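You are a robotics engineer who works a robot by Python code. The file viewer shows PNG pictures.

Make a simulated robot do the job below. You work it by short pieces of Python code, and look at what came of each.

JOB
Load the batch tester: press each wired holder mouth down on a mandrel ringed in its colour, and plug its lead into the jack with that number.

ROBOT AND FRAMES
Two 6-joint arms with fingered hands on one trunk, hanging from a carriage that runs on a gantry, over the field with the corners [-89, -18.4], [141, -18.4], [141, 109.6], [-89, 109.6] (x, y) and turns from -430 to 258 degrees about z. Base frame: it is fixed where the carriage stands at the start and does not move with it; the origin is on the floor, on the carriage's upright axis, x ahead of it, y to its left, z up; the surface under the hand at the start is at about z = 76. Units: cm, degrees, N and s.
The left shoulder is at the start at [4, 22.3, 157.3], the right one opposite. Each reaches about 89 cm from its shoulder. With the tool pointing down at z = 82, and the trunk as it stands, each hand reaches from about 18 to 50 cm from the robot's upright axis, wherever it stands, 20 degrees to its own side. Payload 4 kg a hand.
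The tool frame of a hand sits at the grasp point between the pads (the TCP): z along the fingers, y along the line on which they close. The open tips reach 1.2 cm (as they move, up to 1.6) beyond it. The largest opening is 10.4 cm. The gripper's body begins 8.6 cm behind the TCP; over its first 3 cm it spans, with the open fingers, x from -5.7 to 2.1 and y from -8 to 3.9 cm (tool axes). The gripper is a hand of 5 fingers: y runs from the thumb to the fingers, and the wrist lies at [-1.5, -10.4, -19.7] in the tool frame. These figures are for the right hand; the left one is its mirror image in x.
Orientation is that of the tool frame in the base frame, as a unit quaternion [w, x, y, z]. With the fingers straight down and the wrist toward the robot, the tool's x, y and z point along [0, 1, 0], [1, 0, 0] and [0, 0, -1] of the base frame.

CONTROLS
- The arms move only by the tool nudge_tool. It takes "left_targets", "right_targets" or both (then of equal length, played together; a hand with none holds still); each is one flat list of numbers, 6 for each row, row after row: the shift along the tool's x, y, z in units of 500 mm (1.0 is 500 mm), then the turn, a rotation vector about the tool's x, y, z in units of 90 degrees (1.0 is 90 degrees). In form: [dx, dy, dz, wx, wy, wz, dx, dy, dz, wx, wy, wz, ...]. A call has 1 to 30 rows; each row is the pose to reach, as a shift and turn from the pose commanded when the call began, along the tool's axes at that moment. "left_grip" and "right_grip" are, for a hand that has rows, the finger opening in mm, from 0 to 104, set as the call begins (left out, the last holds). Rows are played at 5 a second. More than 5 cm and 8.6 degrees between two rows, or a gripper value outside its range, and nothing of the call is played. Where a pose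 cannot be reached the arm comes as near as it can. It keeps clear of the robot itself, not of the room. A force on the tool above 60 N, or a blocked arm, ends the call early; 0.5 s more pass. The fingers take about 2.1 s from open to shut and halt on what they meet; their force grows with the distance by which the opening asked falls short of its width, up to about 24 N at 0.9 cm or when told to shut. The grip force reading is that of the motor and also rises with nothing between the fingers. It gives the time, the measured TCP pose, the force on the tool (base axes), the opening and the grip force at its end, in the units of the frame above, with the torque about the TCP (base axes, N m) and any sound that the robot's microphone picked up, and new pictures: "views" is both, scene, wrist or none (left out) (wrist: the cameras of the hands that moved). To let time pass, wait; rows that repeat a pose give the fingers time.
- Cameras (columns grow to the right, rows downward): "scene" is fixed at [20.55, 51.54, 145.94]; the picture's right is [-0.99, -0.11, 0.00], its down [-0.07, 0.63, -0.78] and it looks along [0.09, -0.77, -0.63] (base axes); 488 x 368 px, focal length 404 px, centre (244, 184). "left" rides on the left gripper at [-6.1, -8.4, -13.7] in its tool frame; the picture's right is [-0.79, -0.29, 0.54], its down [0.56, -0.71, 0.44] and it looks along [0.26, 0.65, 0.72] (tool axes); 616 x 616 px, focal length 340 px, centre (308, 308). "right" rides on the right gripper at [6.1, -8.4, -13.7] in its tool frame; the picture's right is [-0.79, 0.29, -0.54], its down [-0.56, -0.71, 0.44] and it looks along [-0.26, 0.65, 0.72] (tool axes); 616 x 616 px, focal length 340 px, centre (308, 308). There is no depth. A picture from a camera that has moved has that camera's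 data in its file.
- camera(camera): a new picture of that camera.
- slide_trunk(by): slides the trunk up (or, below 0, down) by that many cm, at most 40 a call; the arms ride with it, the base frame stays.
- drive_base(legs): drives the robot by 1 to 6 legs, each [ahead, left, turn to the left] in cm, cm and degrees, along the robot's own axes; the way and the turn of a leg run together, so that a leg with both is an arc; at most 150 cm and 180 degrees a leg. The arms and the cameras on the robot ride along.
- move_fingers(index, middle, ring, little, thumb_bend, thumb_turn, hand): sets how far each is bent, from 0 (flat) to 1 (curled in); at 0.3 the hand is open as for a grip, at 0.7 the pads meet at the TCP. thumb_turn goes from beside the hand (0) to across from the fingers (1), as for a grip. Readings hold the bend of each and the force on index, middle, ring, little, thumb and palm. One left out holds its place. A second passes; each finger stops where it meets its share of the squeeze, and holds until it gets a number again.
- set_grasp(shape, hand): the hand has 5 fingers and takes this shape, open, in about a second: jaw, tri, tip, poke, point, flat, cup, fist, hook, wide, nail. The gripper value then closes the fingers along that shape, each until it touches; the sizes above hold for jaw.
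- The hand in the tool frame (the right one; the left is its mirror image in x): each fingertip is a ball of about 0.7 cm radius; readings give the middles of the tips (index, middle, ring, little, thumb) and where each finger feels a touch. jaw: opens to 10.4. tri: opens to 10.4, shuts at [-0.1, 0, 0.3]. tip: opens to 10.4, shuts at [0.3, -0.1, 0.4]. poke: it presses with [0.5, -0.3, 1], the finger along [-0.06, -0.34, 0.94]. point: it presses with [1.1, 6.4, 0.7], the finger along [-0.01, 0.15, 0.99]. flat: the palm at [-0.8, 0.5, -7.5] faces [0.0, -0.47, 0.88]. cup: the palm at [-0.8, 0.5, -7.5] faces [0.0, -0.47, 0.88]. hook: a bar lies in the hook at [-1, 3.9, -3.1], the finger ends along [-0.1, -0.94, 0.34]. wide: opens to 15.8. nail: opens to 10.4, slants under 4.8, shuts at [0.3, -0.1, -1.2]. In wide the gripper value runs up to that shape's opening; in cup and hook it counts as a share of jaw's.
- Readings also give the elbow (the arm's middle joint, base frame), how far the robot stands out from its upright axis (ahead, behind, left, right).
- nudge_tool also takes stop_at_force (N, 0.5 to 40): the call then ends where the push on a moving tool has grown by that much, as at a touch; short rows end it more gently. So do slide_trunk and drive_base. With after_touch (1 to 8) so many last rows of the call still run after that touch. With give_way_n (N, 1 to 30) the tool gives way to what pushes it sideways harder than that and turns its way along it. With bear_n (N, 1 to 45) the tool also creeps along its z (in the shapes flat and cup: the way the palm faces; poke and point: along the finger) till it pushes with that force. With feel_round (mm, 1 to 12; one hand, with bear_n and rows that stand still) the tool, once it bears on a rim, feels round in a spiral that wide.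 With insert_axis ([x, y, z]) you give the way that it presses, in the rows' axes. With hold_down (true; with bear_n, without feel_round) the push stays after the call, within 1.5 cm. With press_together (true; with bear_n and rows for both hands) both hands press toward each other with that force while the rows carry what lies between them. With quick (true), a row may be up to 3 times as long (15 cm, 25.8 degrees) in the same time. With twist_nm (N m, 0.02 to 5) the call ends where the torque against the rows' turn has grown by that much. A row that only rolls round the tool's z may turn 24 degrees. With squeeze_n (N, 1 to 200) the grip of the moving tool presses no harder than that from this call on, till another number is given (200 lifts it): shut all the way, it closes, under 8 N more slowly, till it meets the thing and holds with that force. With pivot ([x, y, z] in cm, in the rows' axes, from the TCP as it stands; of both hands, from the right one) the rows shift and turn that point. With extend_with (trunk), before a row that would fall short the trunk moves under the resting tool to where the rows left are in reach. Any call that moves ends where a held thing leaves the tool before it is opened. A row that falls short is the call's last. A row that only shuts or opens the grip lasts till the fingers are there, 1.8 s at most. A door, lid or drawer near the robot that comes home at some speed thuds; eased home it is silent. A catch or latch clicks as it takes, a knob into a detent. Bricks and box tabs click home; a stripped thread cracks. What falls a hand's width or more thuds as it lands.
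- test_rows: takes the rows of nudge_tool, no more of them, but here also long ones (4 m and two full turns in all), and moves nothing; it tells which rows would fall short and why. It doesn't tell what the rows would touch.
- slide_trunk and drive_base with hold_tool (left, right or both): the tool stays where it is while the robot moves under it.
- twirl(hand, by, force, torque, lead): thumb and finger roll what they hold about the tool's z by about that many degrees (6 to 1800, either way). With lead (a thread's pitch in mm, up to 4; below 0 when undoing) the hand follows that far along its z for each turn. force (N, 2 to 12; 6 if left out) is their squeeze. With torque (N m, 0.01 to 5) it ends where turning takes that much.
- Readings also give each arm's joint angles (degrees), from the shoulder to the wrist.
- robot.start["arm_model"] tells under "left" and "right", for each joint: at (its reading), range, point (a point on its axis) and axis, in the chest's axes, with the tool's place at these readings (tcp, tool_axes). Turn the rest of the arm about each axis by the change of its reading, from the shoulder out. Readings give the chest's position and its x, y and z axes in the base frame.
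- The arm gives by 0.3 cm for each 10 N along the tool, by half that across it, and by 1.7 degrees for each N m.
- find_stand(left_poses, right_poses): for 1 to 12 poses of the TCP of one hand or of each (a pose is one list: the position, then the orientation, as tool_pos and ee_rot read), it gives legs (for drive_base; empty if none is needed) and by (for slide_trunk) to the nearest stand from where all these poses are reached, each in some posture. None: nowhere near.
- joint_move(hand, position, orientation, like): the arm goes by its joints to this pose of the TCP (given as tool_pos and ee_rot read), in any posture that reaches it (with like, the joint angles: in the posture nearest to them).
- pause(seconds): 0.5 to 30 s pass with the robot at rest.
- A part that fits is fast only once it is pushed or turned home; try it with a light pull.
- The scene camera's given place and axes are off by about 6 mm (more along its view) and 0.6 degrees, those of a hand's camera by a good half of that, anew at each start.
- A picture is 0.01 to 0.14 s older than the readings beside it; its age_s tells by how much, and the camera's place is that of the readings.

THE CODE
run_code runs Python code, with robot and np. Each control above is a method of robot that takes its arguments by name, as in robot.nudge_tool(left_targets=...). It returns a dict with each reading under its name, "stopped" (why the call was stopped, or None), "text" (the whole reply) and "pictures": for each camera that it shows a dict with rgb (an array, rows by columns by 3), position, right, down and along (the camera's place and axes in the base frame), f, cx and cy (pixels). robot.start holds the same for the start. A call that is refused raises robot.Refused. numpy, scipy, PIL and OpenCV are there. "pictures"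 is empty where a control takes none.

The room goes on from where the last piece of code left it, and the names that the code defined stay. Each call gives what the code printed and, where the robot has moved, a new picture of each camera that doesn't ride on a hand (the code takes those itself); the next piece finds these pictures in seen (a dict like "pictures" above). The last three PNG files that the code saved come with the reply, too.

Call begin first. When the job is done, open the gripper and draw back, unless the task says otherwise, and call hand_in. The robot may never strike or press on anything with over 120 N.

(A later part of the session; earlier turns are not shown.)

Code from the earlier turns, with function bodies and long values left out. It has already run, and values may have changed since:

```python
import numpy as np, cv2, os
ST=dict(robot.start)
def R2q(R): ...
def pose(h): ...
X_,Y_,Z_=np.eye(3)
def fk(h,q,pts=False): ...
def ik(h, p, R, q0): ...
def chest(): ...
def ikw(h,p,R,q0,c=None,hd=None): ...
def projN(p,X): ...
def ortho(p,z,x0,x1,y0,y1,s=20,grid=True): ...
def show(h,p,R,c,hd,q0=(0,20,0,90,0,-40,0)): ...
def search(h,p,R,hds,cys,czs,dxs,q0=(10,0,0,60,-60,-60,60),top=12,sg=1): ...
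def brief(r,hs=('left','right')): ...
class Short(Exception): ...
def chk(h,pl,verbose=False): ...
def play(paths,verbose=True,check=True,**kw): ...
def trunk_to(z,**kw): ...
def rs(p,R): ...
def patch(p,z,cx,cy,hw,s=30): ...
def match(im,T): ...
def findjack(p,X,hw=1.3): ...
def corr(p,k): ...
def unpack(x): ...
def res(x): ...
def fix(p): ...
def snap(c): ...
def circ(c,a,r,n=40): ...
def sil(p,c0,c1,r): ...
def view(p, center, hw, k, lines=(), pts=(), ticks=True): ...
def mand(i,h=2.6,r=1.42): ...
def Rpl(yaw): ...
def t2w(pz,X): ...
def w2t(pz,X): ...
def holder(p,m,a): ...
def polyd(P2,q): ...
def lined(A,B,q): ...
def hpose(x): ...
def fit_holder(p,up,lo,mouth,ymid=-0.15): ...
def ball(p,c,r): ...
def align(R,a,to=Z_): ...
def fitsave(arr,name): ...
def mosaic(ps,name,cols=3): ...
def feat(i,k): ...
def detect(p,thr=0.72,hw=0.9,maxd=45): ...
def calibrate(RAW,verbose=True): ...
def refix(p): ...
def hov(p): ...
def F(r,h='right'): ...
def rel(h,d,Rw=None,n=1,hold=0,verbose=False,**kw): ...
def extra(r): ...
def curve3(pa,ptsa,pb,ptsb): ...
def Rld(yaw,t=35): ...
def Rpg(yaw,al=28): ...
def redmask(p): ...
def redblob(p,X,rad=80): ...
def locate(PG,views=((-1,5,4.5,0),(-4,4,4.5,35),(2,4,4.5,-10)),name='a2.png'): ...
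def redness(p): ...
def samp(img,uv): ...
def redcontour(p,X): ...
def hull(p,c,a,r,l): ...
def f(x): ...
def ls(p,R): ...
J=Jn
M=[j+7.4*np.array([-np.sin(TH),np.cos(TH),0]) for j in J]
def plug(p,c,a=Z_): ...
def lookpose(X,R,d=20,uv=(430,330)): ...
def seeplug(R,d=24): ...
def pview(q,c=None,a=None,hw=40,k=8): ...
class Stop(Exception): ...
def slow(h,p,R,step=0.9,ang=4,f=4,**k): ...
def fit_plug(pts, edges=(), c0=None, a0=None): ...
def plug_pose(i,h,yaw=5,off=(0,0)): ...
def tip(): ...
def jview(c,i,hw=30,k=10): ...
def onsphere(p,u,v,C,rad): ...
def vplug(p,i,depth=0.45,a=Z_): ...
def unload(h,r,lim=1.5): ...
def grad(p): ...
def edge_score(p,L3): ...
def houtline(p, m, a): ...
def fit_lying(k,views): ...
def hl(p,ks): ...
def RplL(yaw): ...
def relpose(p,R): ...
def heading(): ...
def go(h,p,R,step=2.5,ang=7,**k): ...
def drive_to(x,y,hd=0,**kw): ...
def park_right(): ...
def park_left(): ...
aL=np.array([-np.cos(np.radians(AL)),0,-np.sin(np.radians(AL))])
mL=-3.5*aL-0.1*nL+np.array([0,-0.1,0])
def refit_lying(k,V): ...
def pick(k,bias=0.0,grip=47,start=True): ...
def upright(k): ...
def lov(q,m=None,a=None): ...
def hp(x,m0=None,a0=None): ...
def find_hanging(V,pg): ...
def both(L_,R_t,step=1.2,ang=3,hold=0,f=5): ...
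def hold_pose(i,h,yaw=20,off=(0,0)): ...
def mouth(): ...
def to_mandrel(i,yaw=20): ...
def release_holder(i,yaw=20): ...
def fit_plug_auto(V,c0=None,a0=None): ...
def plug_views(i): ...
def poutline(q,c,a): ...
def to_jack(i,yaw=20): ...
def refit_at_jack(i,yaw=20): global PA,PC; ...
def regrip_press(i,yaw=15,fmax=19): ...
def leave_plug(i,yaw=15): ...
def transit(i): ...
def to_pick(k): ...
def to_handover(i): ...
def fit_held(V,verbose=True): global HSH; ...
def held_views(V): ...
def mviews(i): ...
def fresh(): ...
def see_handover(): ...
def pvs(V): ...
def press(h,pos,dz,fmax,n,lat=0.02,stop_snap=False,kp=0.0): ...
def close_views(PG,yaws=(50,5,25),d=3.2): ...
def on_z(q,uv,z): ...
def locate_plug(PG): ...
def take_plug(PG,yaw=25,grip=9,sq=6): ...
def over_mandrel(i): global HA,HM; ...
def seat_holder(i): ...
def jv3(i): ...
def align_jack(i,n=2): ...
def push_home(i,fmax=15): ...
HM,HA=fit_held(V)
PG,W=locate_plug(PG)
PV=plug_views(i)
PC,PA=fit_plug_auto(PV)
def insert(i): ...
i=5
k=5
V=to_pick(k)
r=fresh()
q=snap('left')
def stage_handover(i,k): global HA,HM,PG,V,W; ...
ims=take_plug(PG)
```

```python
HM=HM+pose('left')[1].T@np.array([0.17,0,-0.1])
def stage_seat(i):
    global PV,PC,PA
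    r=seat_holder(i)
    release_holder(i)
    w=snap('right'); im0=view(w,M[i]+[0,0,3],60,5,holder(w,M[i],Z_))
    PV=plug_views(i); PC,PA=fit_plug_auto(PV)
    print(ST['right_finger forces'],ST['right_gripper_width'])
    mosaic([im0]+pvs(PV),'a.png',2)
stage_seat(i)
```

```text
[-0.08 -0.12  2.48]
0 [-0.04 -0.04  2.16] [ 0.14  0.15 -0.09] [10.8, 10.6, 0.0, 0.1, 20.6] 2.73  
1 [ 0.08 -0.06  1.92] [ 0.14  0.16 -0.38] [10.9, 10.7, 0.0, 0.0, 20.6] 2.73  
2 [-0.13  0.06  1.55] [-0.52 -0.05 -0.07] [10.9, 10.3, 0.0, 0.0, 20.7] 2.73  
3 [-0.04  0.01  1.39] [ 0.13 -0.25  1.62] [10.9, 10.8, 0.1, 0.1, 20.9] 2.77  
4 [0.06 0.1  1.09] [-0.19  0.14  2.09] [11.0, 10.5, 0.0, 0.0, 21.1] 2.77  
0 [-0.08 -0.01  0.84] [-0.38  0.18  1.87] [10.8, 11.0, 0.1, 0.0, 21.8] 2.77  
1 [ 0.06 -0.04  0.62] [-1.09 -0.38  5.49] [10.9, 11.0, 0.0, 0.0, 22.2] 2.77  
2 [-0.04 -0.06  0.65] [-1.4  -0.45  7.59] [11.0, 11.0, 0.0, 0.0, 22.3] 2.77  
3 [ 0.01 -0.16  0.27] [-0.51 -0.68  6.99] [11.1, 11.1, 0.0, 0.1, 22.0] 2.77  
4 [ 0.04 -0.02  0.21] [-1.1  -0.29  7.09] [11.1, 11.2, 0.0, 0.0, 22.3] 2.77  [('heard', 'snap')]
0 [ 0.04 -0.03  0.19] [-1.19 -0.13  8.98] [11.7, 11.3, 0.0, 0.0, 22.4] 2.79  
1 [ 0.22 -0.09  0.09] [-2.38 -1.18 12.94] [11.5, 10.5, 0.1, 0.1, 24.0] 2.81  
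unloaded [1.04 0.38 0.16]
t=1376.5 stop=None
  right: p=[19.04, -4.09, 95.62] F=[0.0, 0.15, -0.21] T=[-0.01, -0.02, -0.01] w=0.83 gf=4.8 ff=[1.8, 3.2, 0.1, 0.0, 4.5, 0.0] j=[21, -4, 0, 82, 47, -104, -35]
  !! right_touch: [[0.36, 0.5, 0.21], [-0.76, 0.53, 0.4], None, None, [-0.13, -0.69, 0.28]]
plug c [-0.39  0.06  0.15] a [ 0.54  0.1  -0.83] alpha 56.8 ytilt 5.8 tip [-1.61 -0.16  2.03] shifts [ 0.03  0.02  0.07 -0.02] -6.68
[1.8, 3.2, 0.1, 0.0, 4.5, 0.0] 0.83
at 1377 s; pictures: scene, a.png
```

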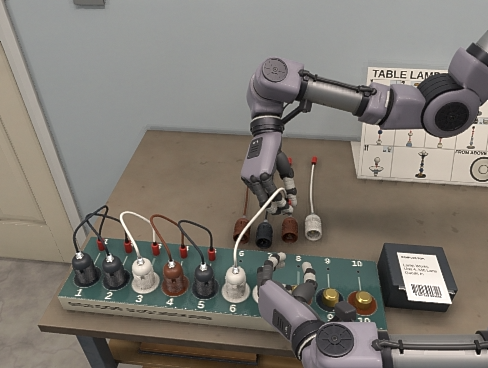

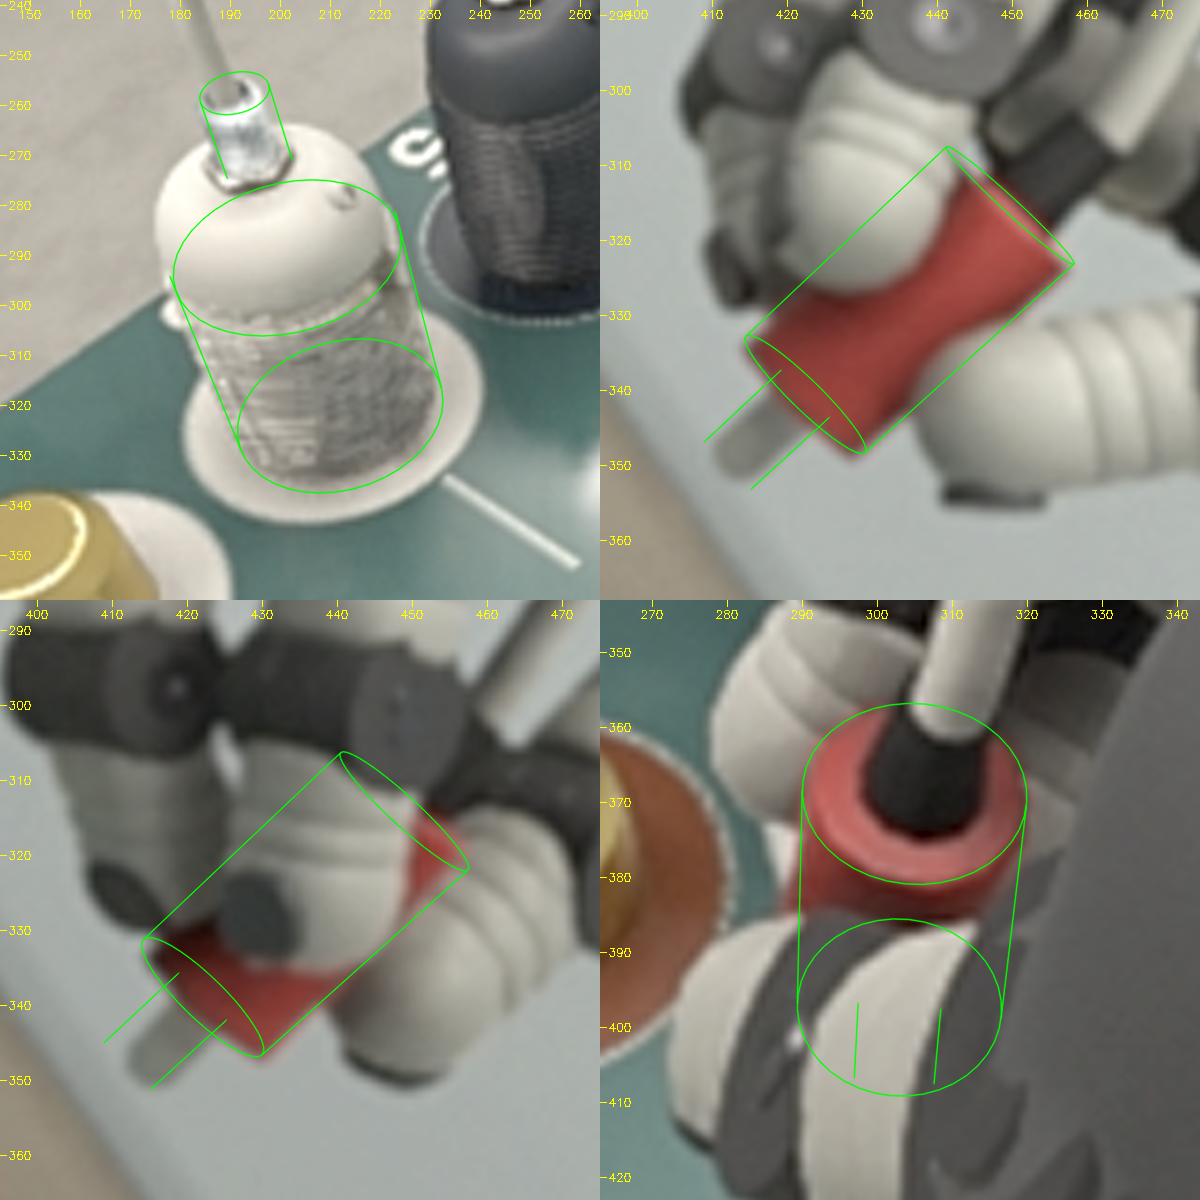

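```python
to_jack(i); ok=align_jack(i,4); print(ok)
mosaic(jv3(i),'a.png',3)
```

```text
t=1394.7 stop=None
  right: p=[27.64, -1.81, 84.29] F=[0.29, -0.8, -0.1] T=[0.06, -0.05, -0.02] w=0.83 gf=5.3 ff=[2.2, 3.4, 0.0, 0.1, 4.0, 0.1] j=[10, 2, 0, 80, 49, -61, -24]
  !! right_touch: [[0.26, 0.6, 0.2], [-0.7, 0.7, 0.37], None, None, [-0.07, -0.72, 0.35]]
[-0.19  0.09  0.75] [[0.63, 0.75, 0.42], [-1.05, 1.11, 0.37], [-2.68, -0.54, -6.35], [-4.32, -0.72, -7.0], [0.02, -1.32, 0.33]]
plug c [-0.37 -0.05  0.19] a [ 0.22  0.21 -0.95] alpha 76.9 ytilt 11.9 tip [-0.86 -0.52  2.33] shifts [-0.01  0.02 -0.    0.04] -3.47
tip [-0.82  0.71  0.87] axis [ 0.22 -0.28  0.93]
plug c [-0.26 -0.16  0.23] a [ 0.12  0.14 -0.98] alpha 82.8 ytilt 8.0 tip [-0.54 -0.47  2.44] shifts [ 0.02  0.01 -0.    0.02] -4.21
tip [0.05 0.31 0.79] axis [-0.02 -0.12  0.99]
plug c [-0.13 -0.06  0.2 ] a [ 0.04  0.13 -0.99] alpha 87.8 ytilt 7.4 tip [-0.22 -0.35  2.43] shifts [ 0.03 -0.04 -0.1  -0.04] -4.15
tip [-0.13  0.29  0.74] axis [ 0.02 -0.08  1.  ]
plug c [-0.2  -0.02  0.27] a [ 0.11  0.13 -0.99] alpha 83.5 ytilt 7.4 tip [-0.45 -0.31  2.48] shifts [ 0.    0.04  0.03 -0.02] -3.93
tip [ 0.04 -0.09  0.57] axis [-0.01  0.02  1.  ]
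True
at 1409 s; pictures: scene, a.png
```

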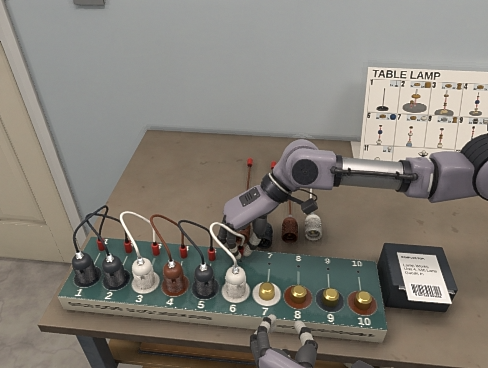

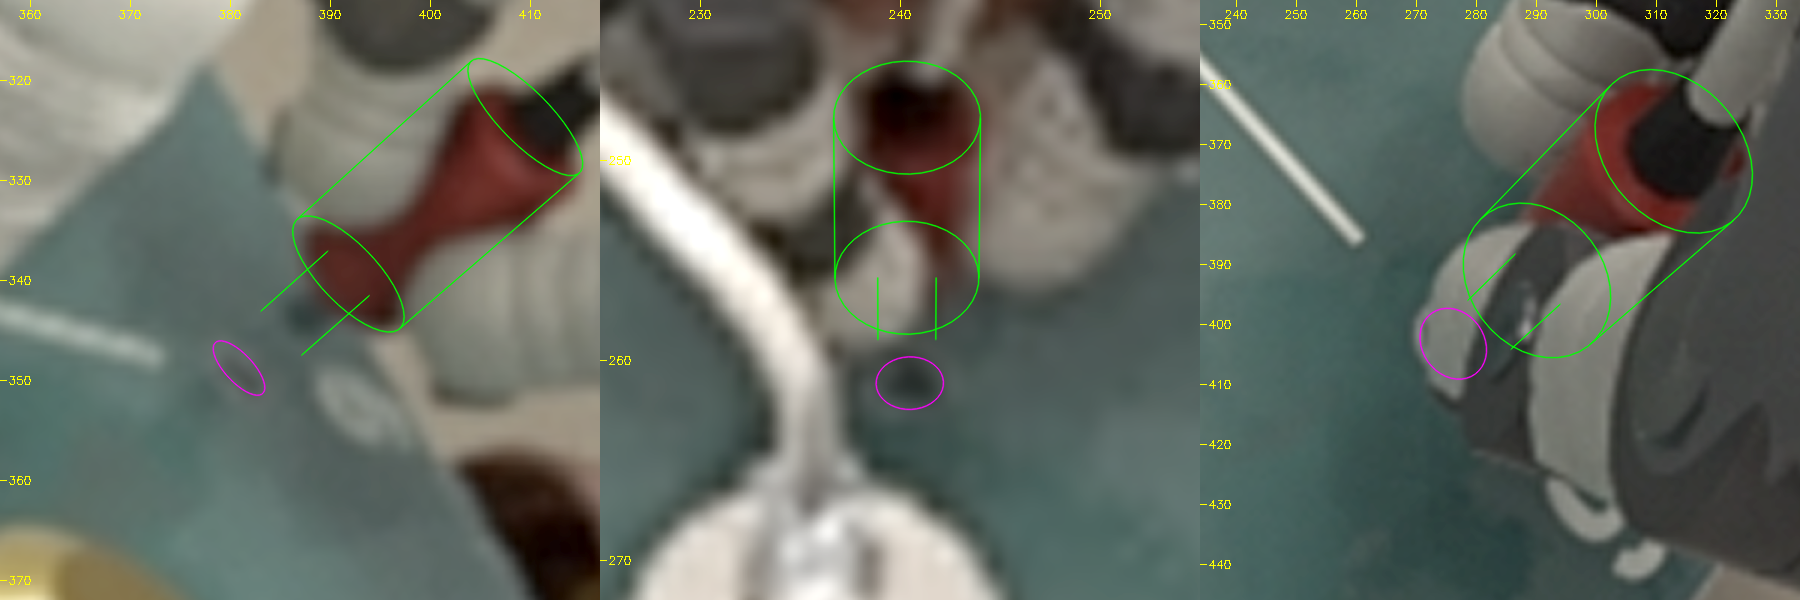

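```python
ims=insert(i); mosaic(ims,'a.png',3)
```

```text
0 [0.08 0.18 0.43] [-0.23 -0.28 -0.26] [1.2, 3.4, 0.0, 0.0, 4.0] 0.83  
1 [ 0.12 -0.06  0.29] [-0.39 -0.45 -0.5 ] [1.2, 3.4, 0.1, 0.0, 3.9] 0.83  
2 [-0.01  0.05  0.1 ] [ 0.04 -0.33 -0.46] [1.2, 3.4, 0.0, 0.0, 3.8] 0.83  
3 [0.08 0.15 0.1 ] [-0.75 -0.49  1.61] [1.2, 3.5, 0.0, 0.0, 4.2] 0.83  
Traceback (most recent call last):
  File "code137", line 1, in <module>
    ims=insert(i); mosaic(ims,'a.png',3)
  File "code129", line 4, in insert
    if (tip()-J[i])[2]>-0.27: mosaic(ims,'a.png',3); raise Stop('pin stands high')
                                                     ^^^^^^^^^^^^^^^^^^^^^^^^^^^^^
Stop: pin stands high
at 1416 s; pictures: scene, a.png
```

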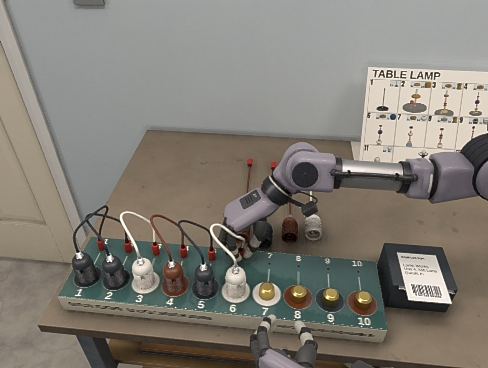

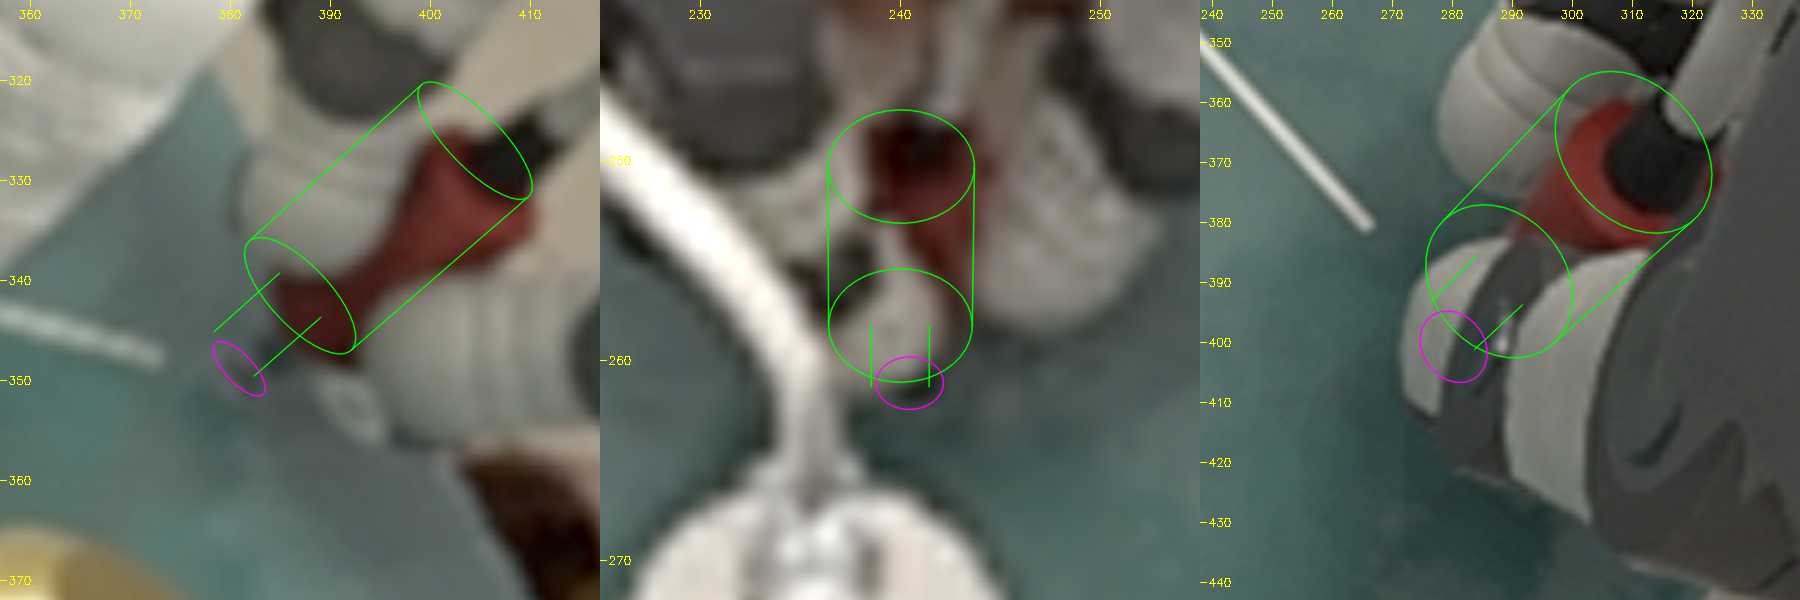

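```python
r=fresh(); print(F(r),tip()-J[i])
q,w=refit_at_jack(i); print(tip()-J[i],pose('right')[1]@PA)
def avgsnap(c,n=6):
    L=[snap(c) for _ in range(n)]; q=L[-1]; q['rgb']=np.mean([np.asarray(l['rgb'],float) for l in L],0); return q
def stretch(im):
    a=im.astype(float); lo,hi=np.percentile(a,1),np.percentile(a,85); return np.clip((a-lo)/(hi-lo)*255,0,255).astype(np.uint8)
q=avgsnap('left'); s=avgsnap('scene')
mosaic([stretch(view(q,J[i]+[0,0,0.3],15,20)),view(q,J[i]+[0,0,0.3],15,20,[(circ(J[i],Z_,0.25),(255,0,255)),np.array([tip(),tip()+pose('right')[1]@PA])]),stretch(view(s,J[i],10,30,[(circ(J[i],Z_,0.35),(255,0,255))]))],'a.png',3)
```

```text
[-0.56 -0.2   1.83] [0.07 0.15 0.09]
plug c [-0.26 -0.21  0.32] a [ 0.01  0.16 -0.99] alpha 89.4 ytilt 9.0 tip [-0.29 -0.56  2.55] shifts [ 0.02  0.03  0.04 -0.02] -3.88
[-0.22  0.22  0.01] [ 0.05 -0.07  1.  ]
at 1416 s; pictures: scene, a.png
```

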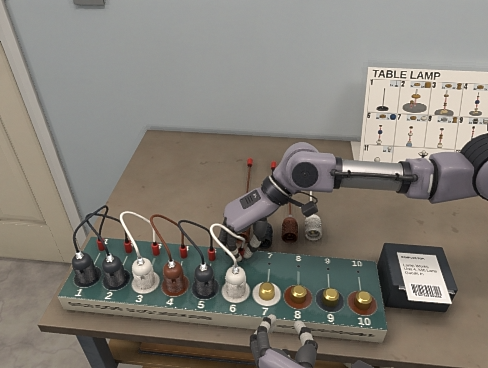

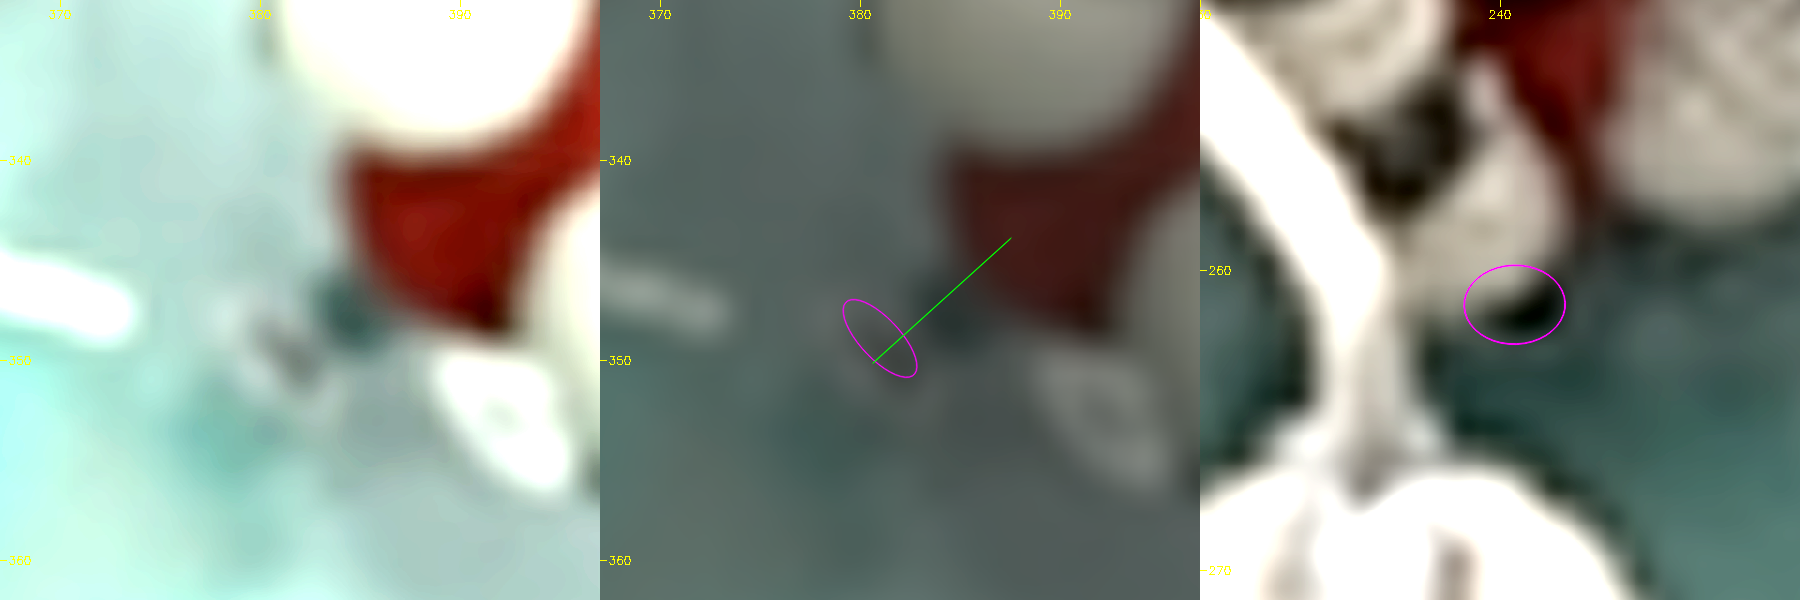

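```python
e=tip()-J[i]
r=rel('right',(0,0,0.3),hold=2)
r=rel('right',(-0.8*e[0],-0.8*e[1],0),hold=3); print(tip()-J[i],F(r))
fresh(); refit_at_jack(i); print(tip()-J[i],pose('right')[1]@PA)
mosaic(jv3(i),'a.png',3)
```

```text
[-0.11 -0.11  0.11] [ 0.19 -0.4  -0.22]
plug c [-0.41 -0.1   0.42] a [ 0.23  0.11 -0.97] alpha 76.9 ytilt 6.2 tip [-0.92 -0.35  2.6 ] shifts [ 0.02  0.02  0.   -0.07] -3.97
[ 0.33 -0.61  0.04] [-0.07  0.12  0.99]
at 1421 s; pictures: scene, a.png
```

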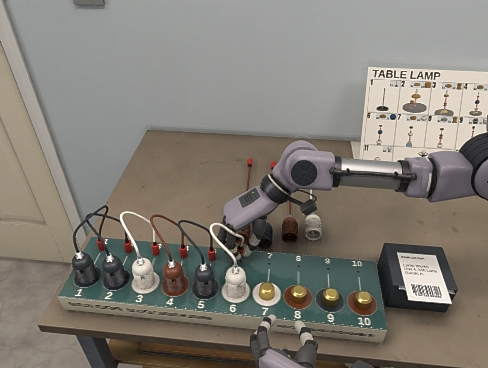

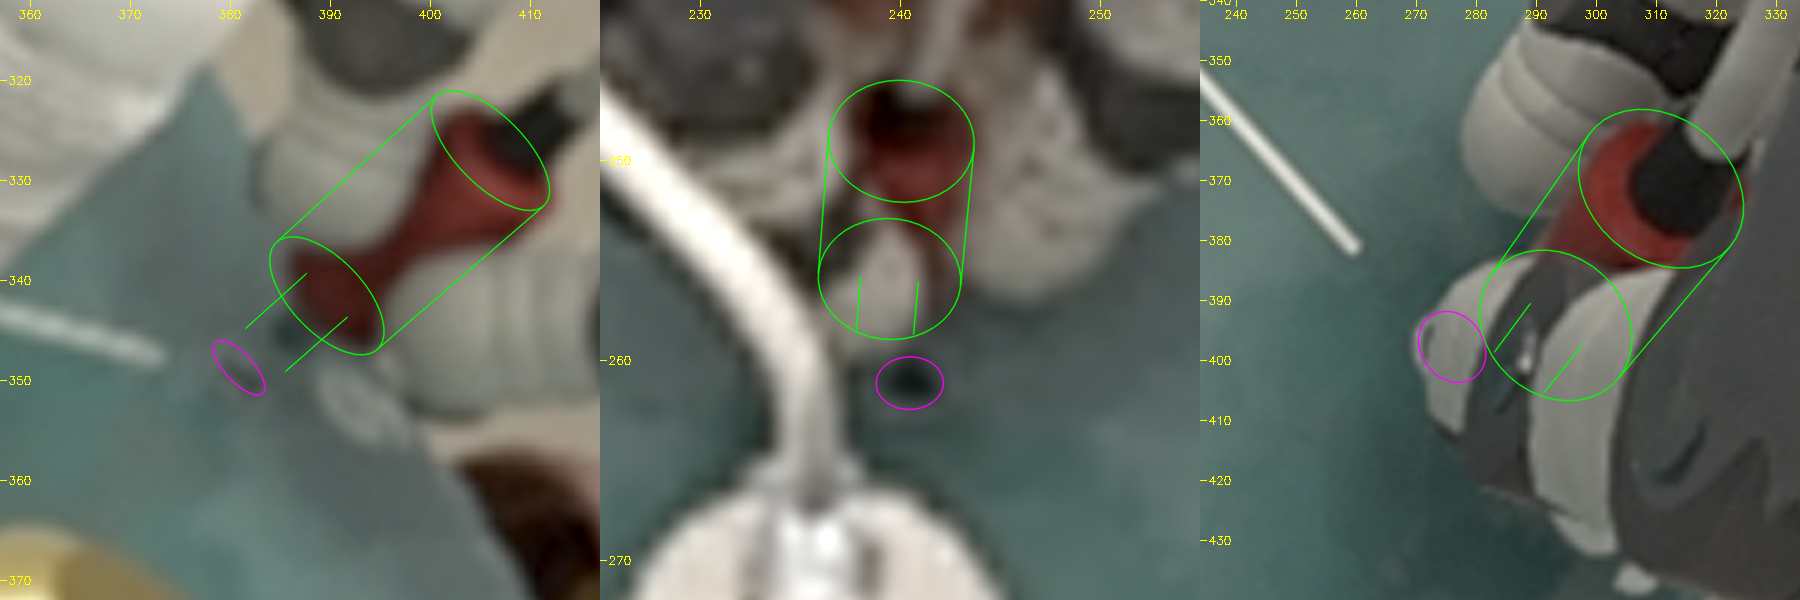

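```python
r=rel('right',(0,0,0.55),hold=2)
slow('right',*plug_pose(i,0.7,20),step=0.3,ang=3,hold=3,verbose=False); fresh()
def redmask2(p):
    a=np.asarray(p['rgb']).astype(float); r_,g,b=a[...,0],a[...,1],a[...,2]
    return ((r_>1.6*g)&(r_>1.6*b)&(r_>28)&(g<1.25*b+5)).astype(np.uint8)
q=avgsnap('left'); q['rt']=pose('right'); w=avgsnap('right'); w['rt']=w['tool']
def mv_(p,hw,k):
    X=t2w(p['rt'],PC); a=view(p,X,hw,k,plug(p,X,p['rt'][1]@PA)); p2=dict(p); p2['rgb']=np.dstack([redmask(p)*255,redmask2(p)*160,redmask2(p)*0]); 
    return [stretch(a),view(p2,X,hw,k,plug(p,X,p['rt'][1]@PA))]
mosaic(mv_(q,25,12)+mv_(w,37,600/74),'a.png',2); print(tip()-J[i])
```

```text
[-0.16 -0.    0.72]
at 1429 s; pictures: scene, a.png
```

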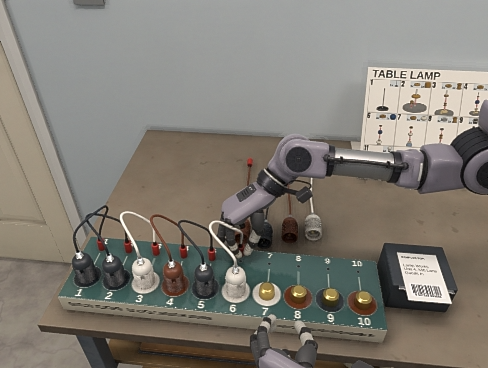

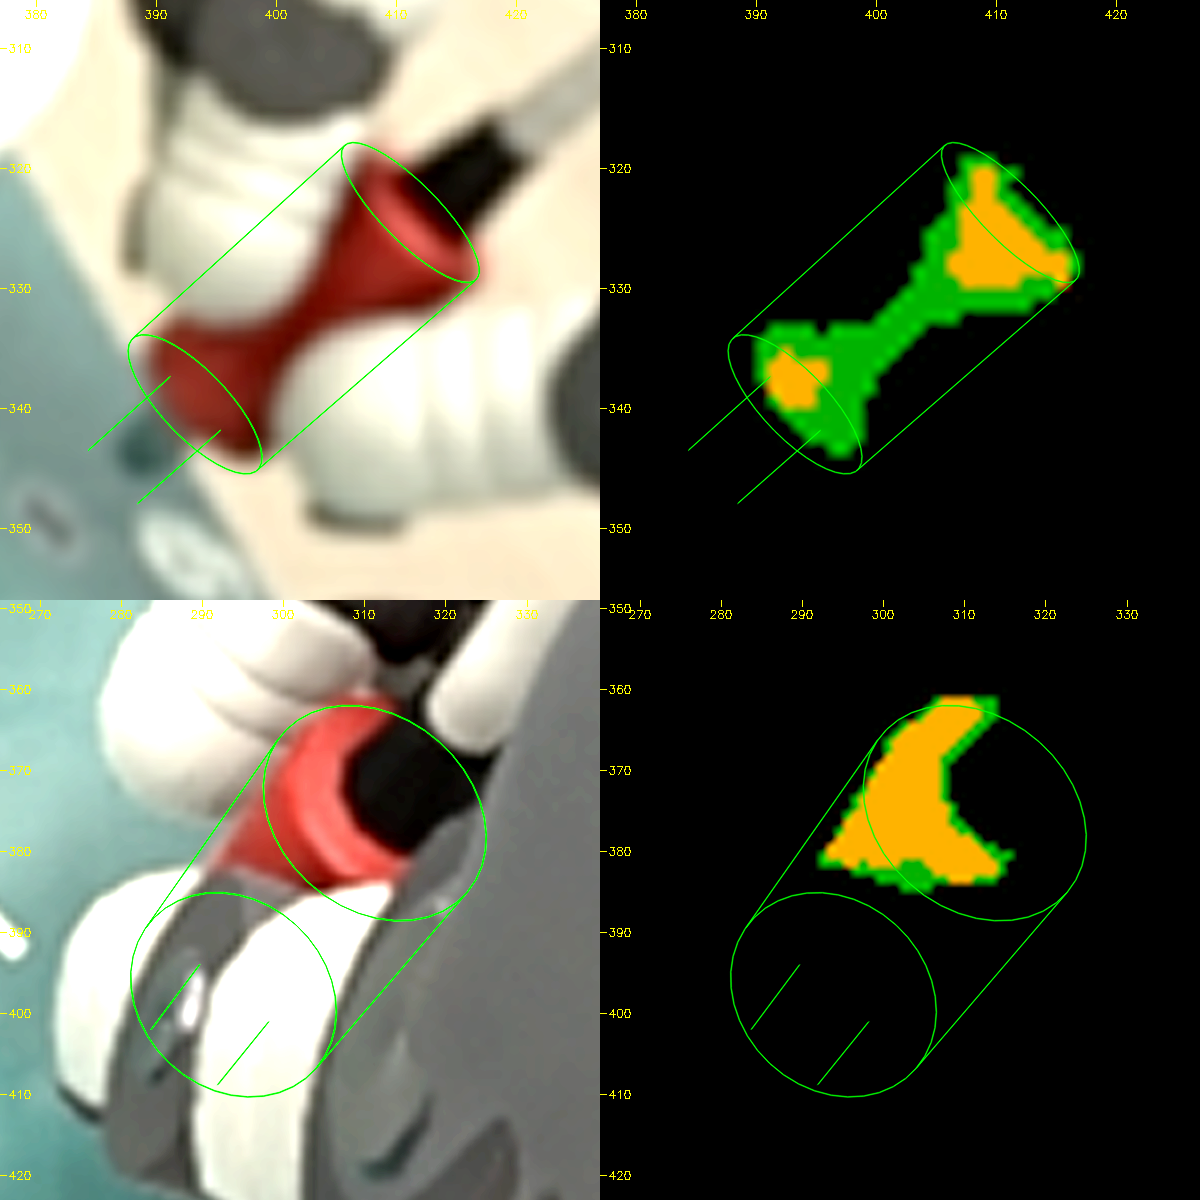

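```python
redmask1=redmask
def refit2(q,w):
    global redmask,PC,PA
    redmask=redmask2
    try: PC,PA=fit_plug_auto([q,w],PC,PA)
    finally: redmask=redmask1
refit2(q,w); print(tip()-J[i],pose('right')[1]@PA, ST['right_finger forces'])
ims0=[mv_(q,25,12)[0],mv_(w,37,600/74)[0]]
mosaic(ims0,'b.png',2)
e=tip()-J[i]; assert np.hypot(e[0],e[1])<0.45
r=rel('right',(-e[0],-e[1],0.4-e[2]),hold=2); print(tip()-J[i])
ims=insert(i); mosaic(ims,'a.png',3)
```

```text
plug c [-0.53 -0.03  0.36] a [ 0.27  0.18 -0.95] alpha 74.0 ytilt 10.4 tip [-1.14 -0.43  2.48] shifts [ 0.01  0.07  0.02 -0.01] -3.66
[-0.16 -0.26  0.77] [0.05 0.07 1.  ] [0.9, 3.4, 0.0, 0.0, 3.9, 0.0]
[ 0.15 -0.02  0.5 ]
0 [-0.05 -0.03  0.26] [ 0.02 -0.28  0.04] [0.5, 3.5, 0.0, 0.0, 3.4] 0.85  
1 [0.03 0.04 0.06] [ 0.04 -0.21 -0.15] [0.5, 3.4, 0.1, 0.0, 3.5] 0.85  
2 [-0.03 -0.07 -0.1 ] [-0.74 -0.26  0.69] [0.4, 2.8, 0.0, 0.0, 3.5] 0.67  
3 [-0.01  0.15 -0.29] [-0.62 -0.2   2.23] [0.5, 3.1, 0.1, 0.1, 4.4] 0.46
at 1437 s; pictures: scene, b.png, a.png
```

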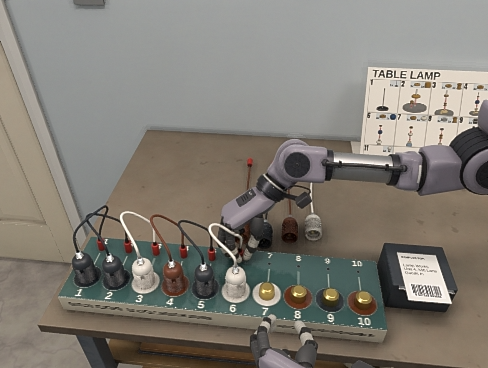

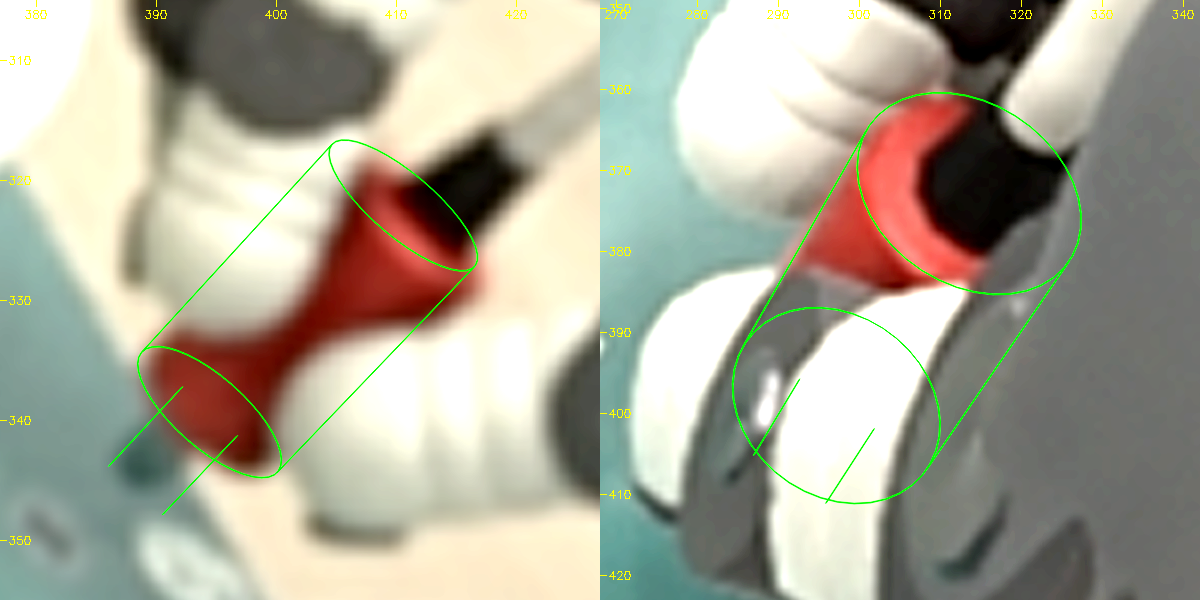

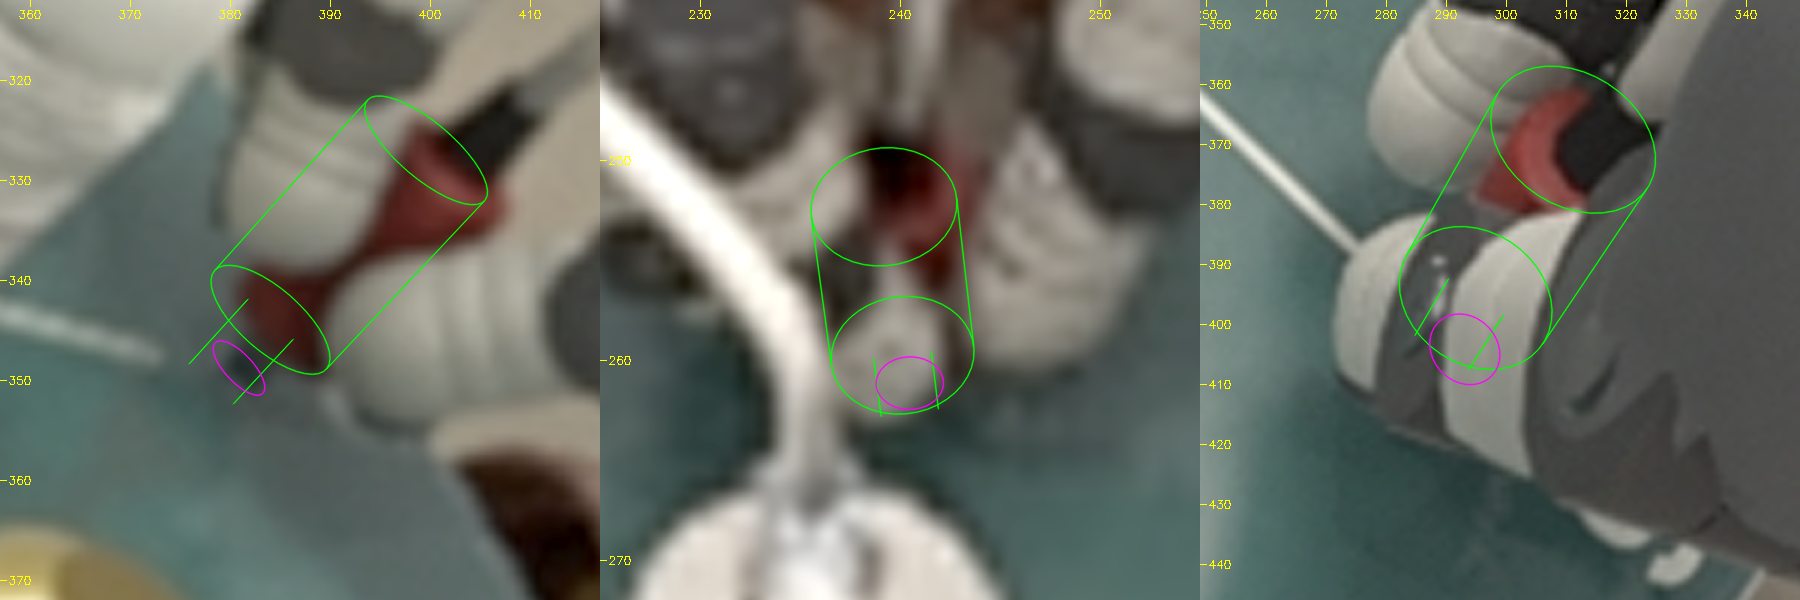

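```python
r=rel('right',(0,0,-0.12),hold=3,right_grip=0,squeeze_n=9); print(tip()-J[i],F(r),ST['right_finger forces'],ST['right_gripper_width'])
r,hd=press('right',lambda:tip()-J[i],0.15,6,5,lat=0.03,stop_snap=True)
mosaic(jv3(i),'a.png',3); print(ST['right_fingertips'],ST.get('right_touch'))
```

```text
[-0.03  0.02 -0.31] [-0.61 -0.49  2.63] [2.0, 7.2, 0.0, 0.0, 8.5, 0.1] 0.51
0 [ 0.06  0.17 -0.42] [-0.28 -0.9   3.47] [2.3, 7.3, 0.0, 0.0, 8.9] 0.51  
1 [ 0.07 -0.05 -0.43] [-1.65  0.16  5.89] [2.3, 7.2, 0.0, 0.0, 10.1] 0.51  
[[0.6, 0.41, 0.35], [-1.03, 1.25, 0.5], [-2.67, -0.49, -6.49], [-4.24, -0.73, -6.93], [0.06, -0.97, 0.2]] [[0.19, 0.26, -0.04], [-0.85, 0.75, 0.43], None, None, [-0.15, -0.56, 0.3]]
at 1440 s; pictures: scene, a.png
```

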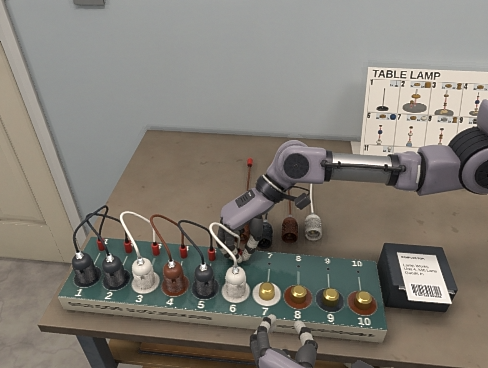

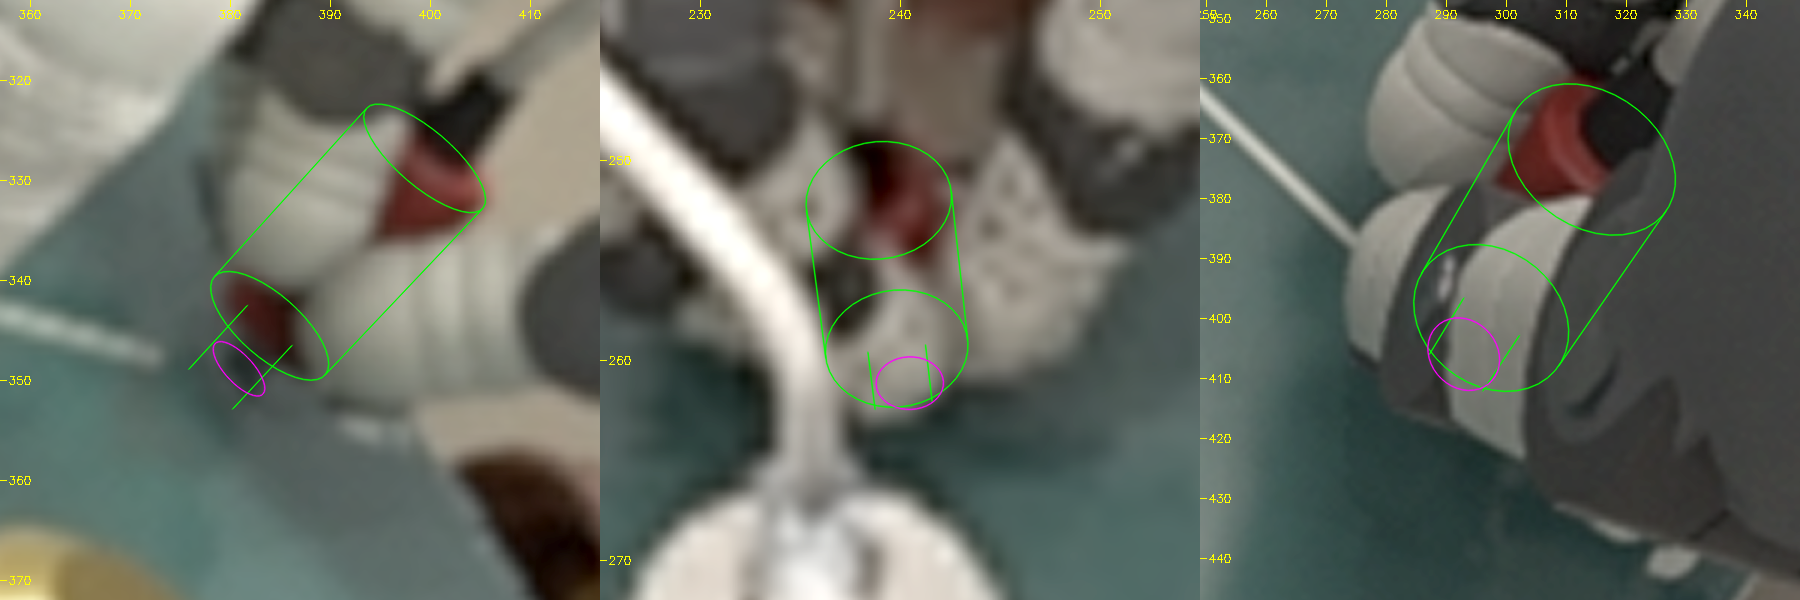

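```python
q=avgsnap('left',10); w=avgsnap('right',4); s=avgsnap('scene',6)
def st2(im,p=70):
    a=im.astype(float); lo,hi=np.percentile(a,0.5),np.percentile(a,p); return np.clip((a-lo)/(hi-lo)*255,0,255).astype(np.uint8)
mosaic([st2(view(q,J[i]+[0,0,1.5],25,12)),view(q,J[i]+[0,0,1.5],25,12,vplug(q,i,0.3)+[(circ(J[i],Z_,0.25),(255,0,255))]),st2(view(q,J[i]+[0,0,0.3],12,25),60),view(w,J[i]+[0,0,2],50,6,vplug(w,i,0.3)),view(s,J[i]+[0,0,2],15,20,vplug(s,i,0.3))],'a.png',3)
```

```text
at 1440 s; pictures: a.png
```

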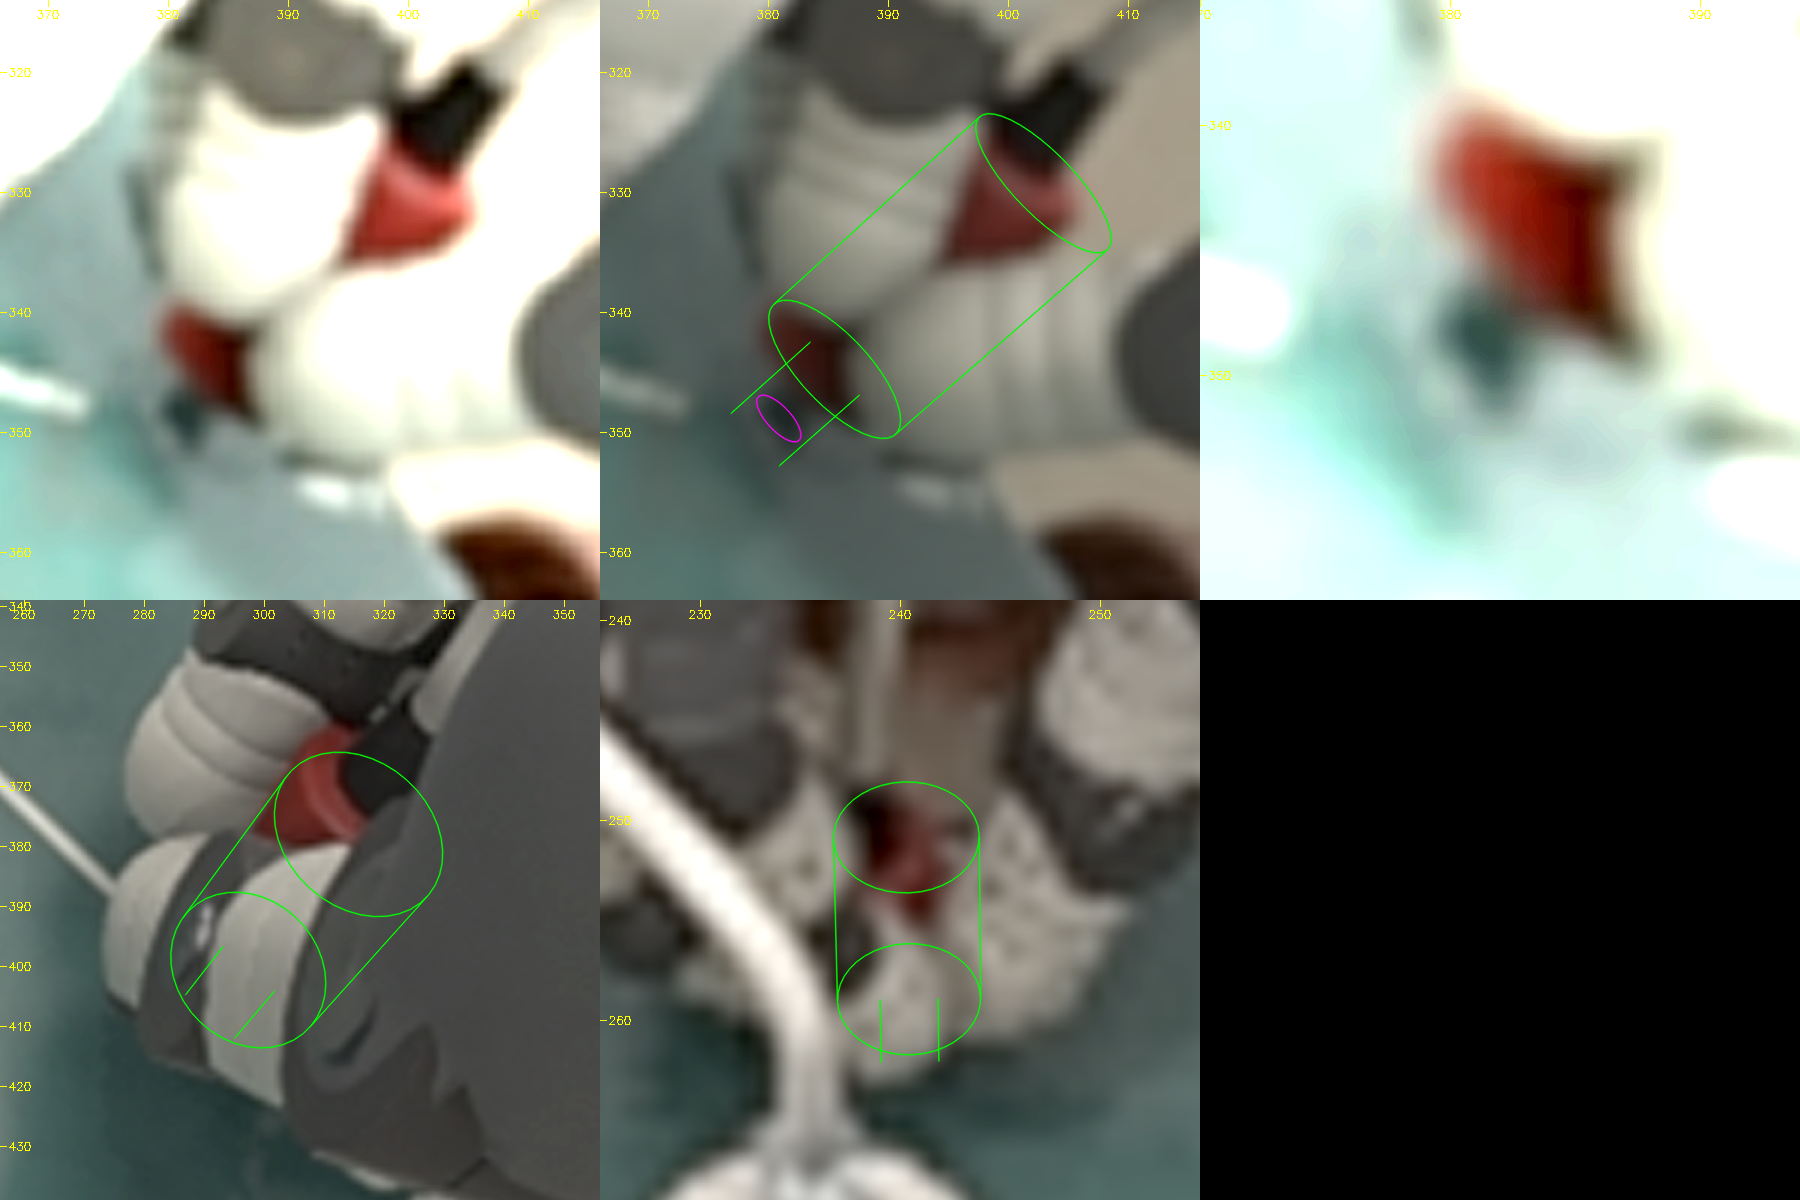

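```python
r=rel('right',(-0.22,0,0),hold=3); print(tip()-J[i],F(r),ST['right_finger forces'])
r,hd=press('right',lambda:tip()-J[i],0.15,8.5,5,lat=0.04,stop_snap=True)
def jclose(i,d):
    q=avgsnap('left',6); w=snap('right'); s=avgsnap('scene',4)
    return [view(q,J[i]+[0,0,1.5],25,12,vplug(q,i,d)+[(circ(J[i],Z_,0.25),(255,0,255))]),view(w,J[i]+[0,0,2],50,6,vplug(w,i,d)),view(s,J[i]+[0,0,2],15,20,vplug(s,i,d))]
mosaic(jclose(i,0.5),'a.png',3); print(ST['right_fingertips'])
```

```text
[ 0.01  0.04 -0.43] [ 1.27 -0.36  4.22] [2.3, 8.6, 0.0, 0.0, 8.4, 0.0]
0 [-0.07  0.01 -0.51] [0.78 0.11 6.13] [2.4, 8.5, 0.0, 0.1, 9.0] 0.51  
1 [ 0.03  0.08 -0.46] [0.06 0.09 7.83] [2.5, 8.4, 0.0, 0.0, 9.6] 0.51  
2 [-0.07  0.09 -0.69] [-0.97 -0.04  9.1 ] [1.2, 8.4, 0.0, 0.1, 10.4] 0.52  
[[0.57, 0.22, 0.17], [-1.03, 1.25, 0.5], [-2.67, -0.49, -6.49], [-4.24, -0.73, -6.93], [0.22, -0.9, 0.17]]
at 1443 s; pictures: scene, a.png
```

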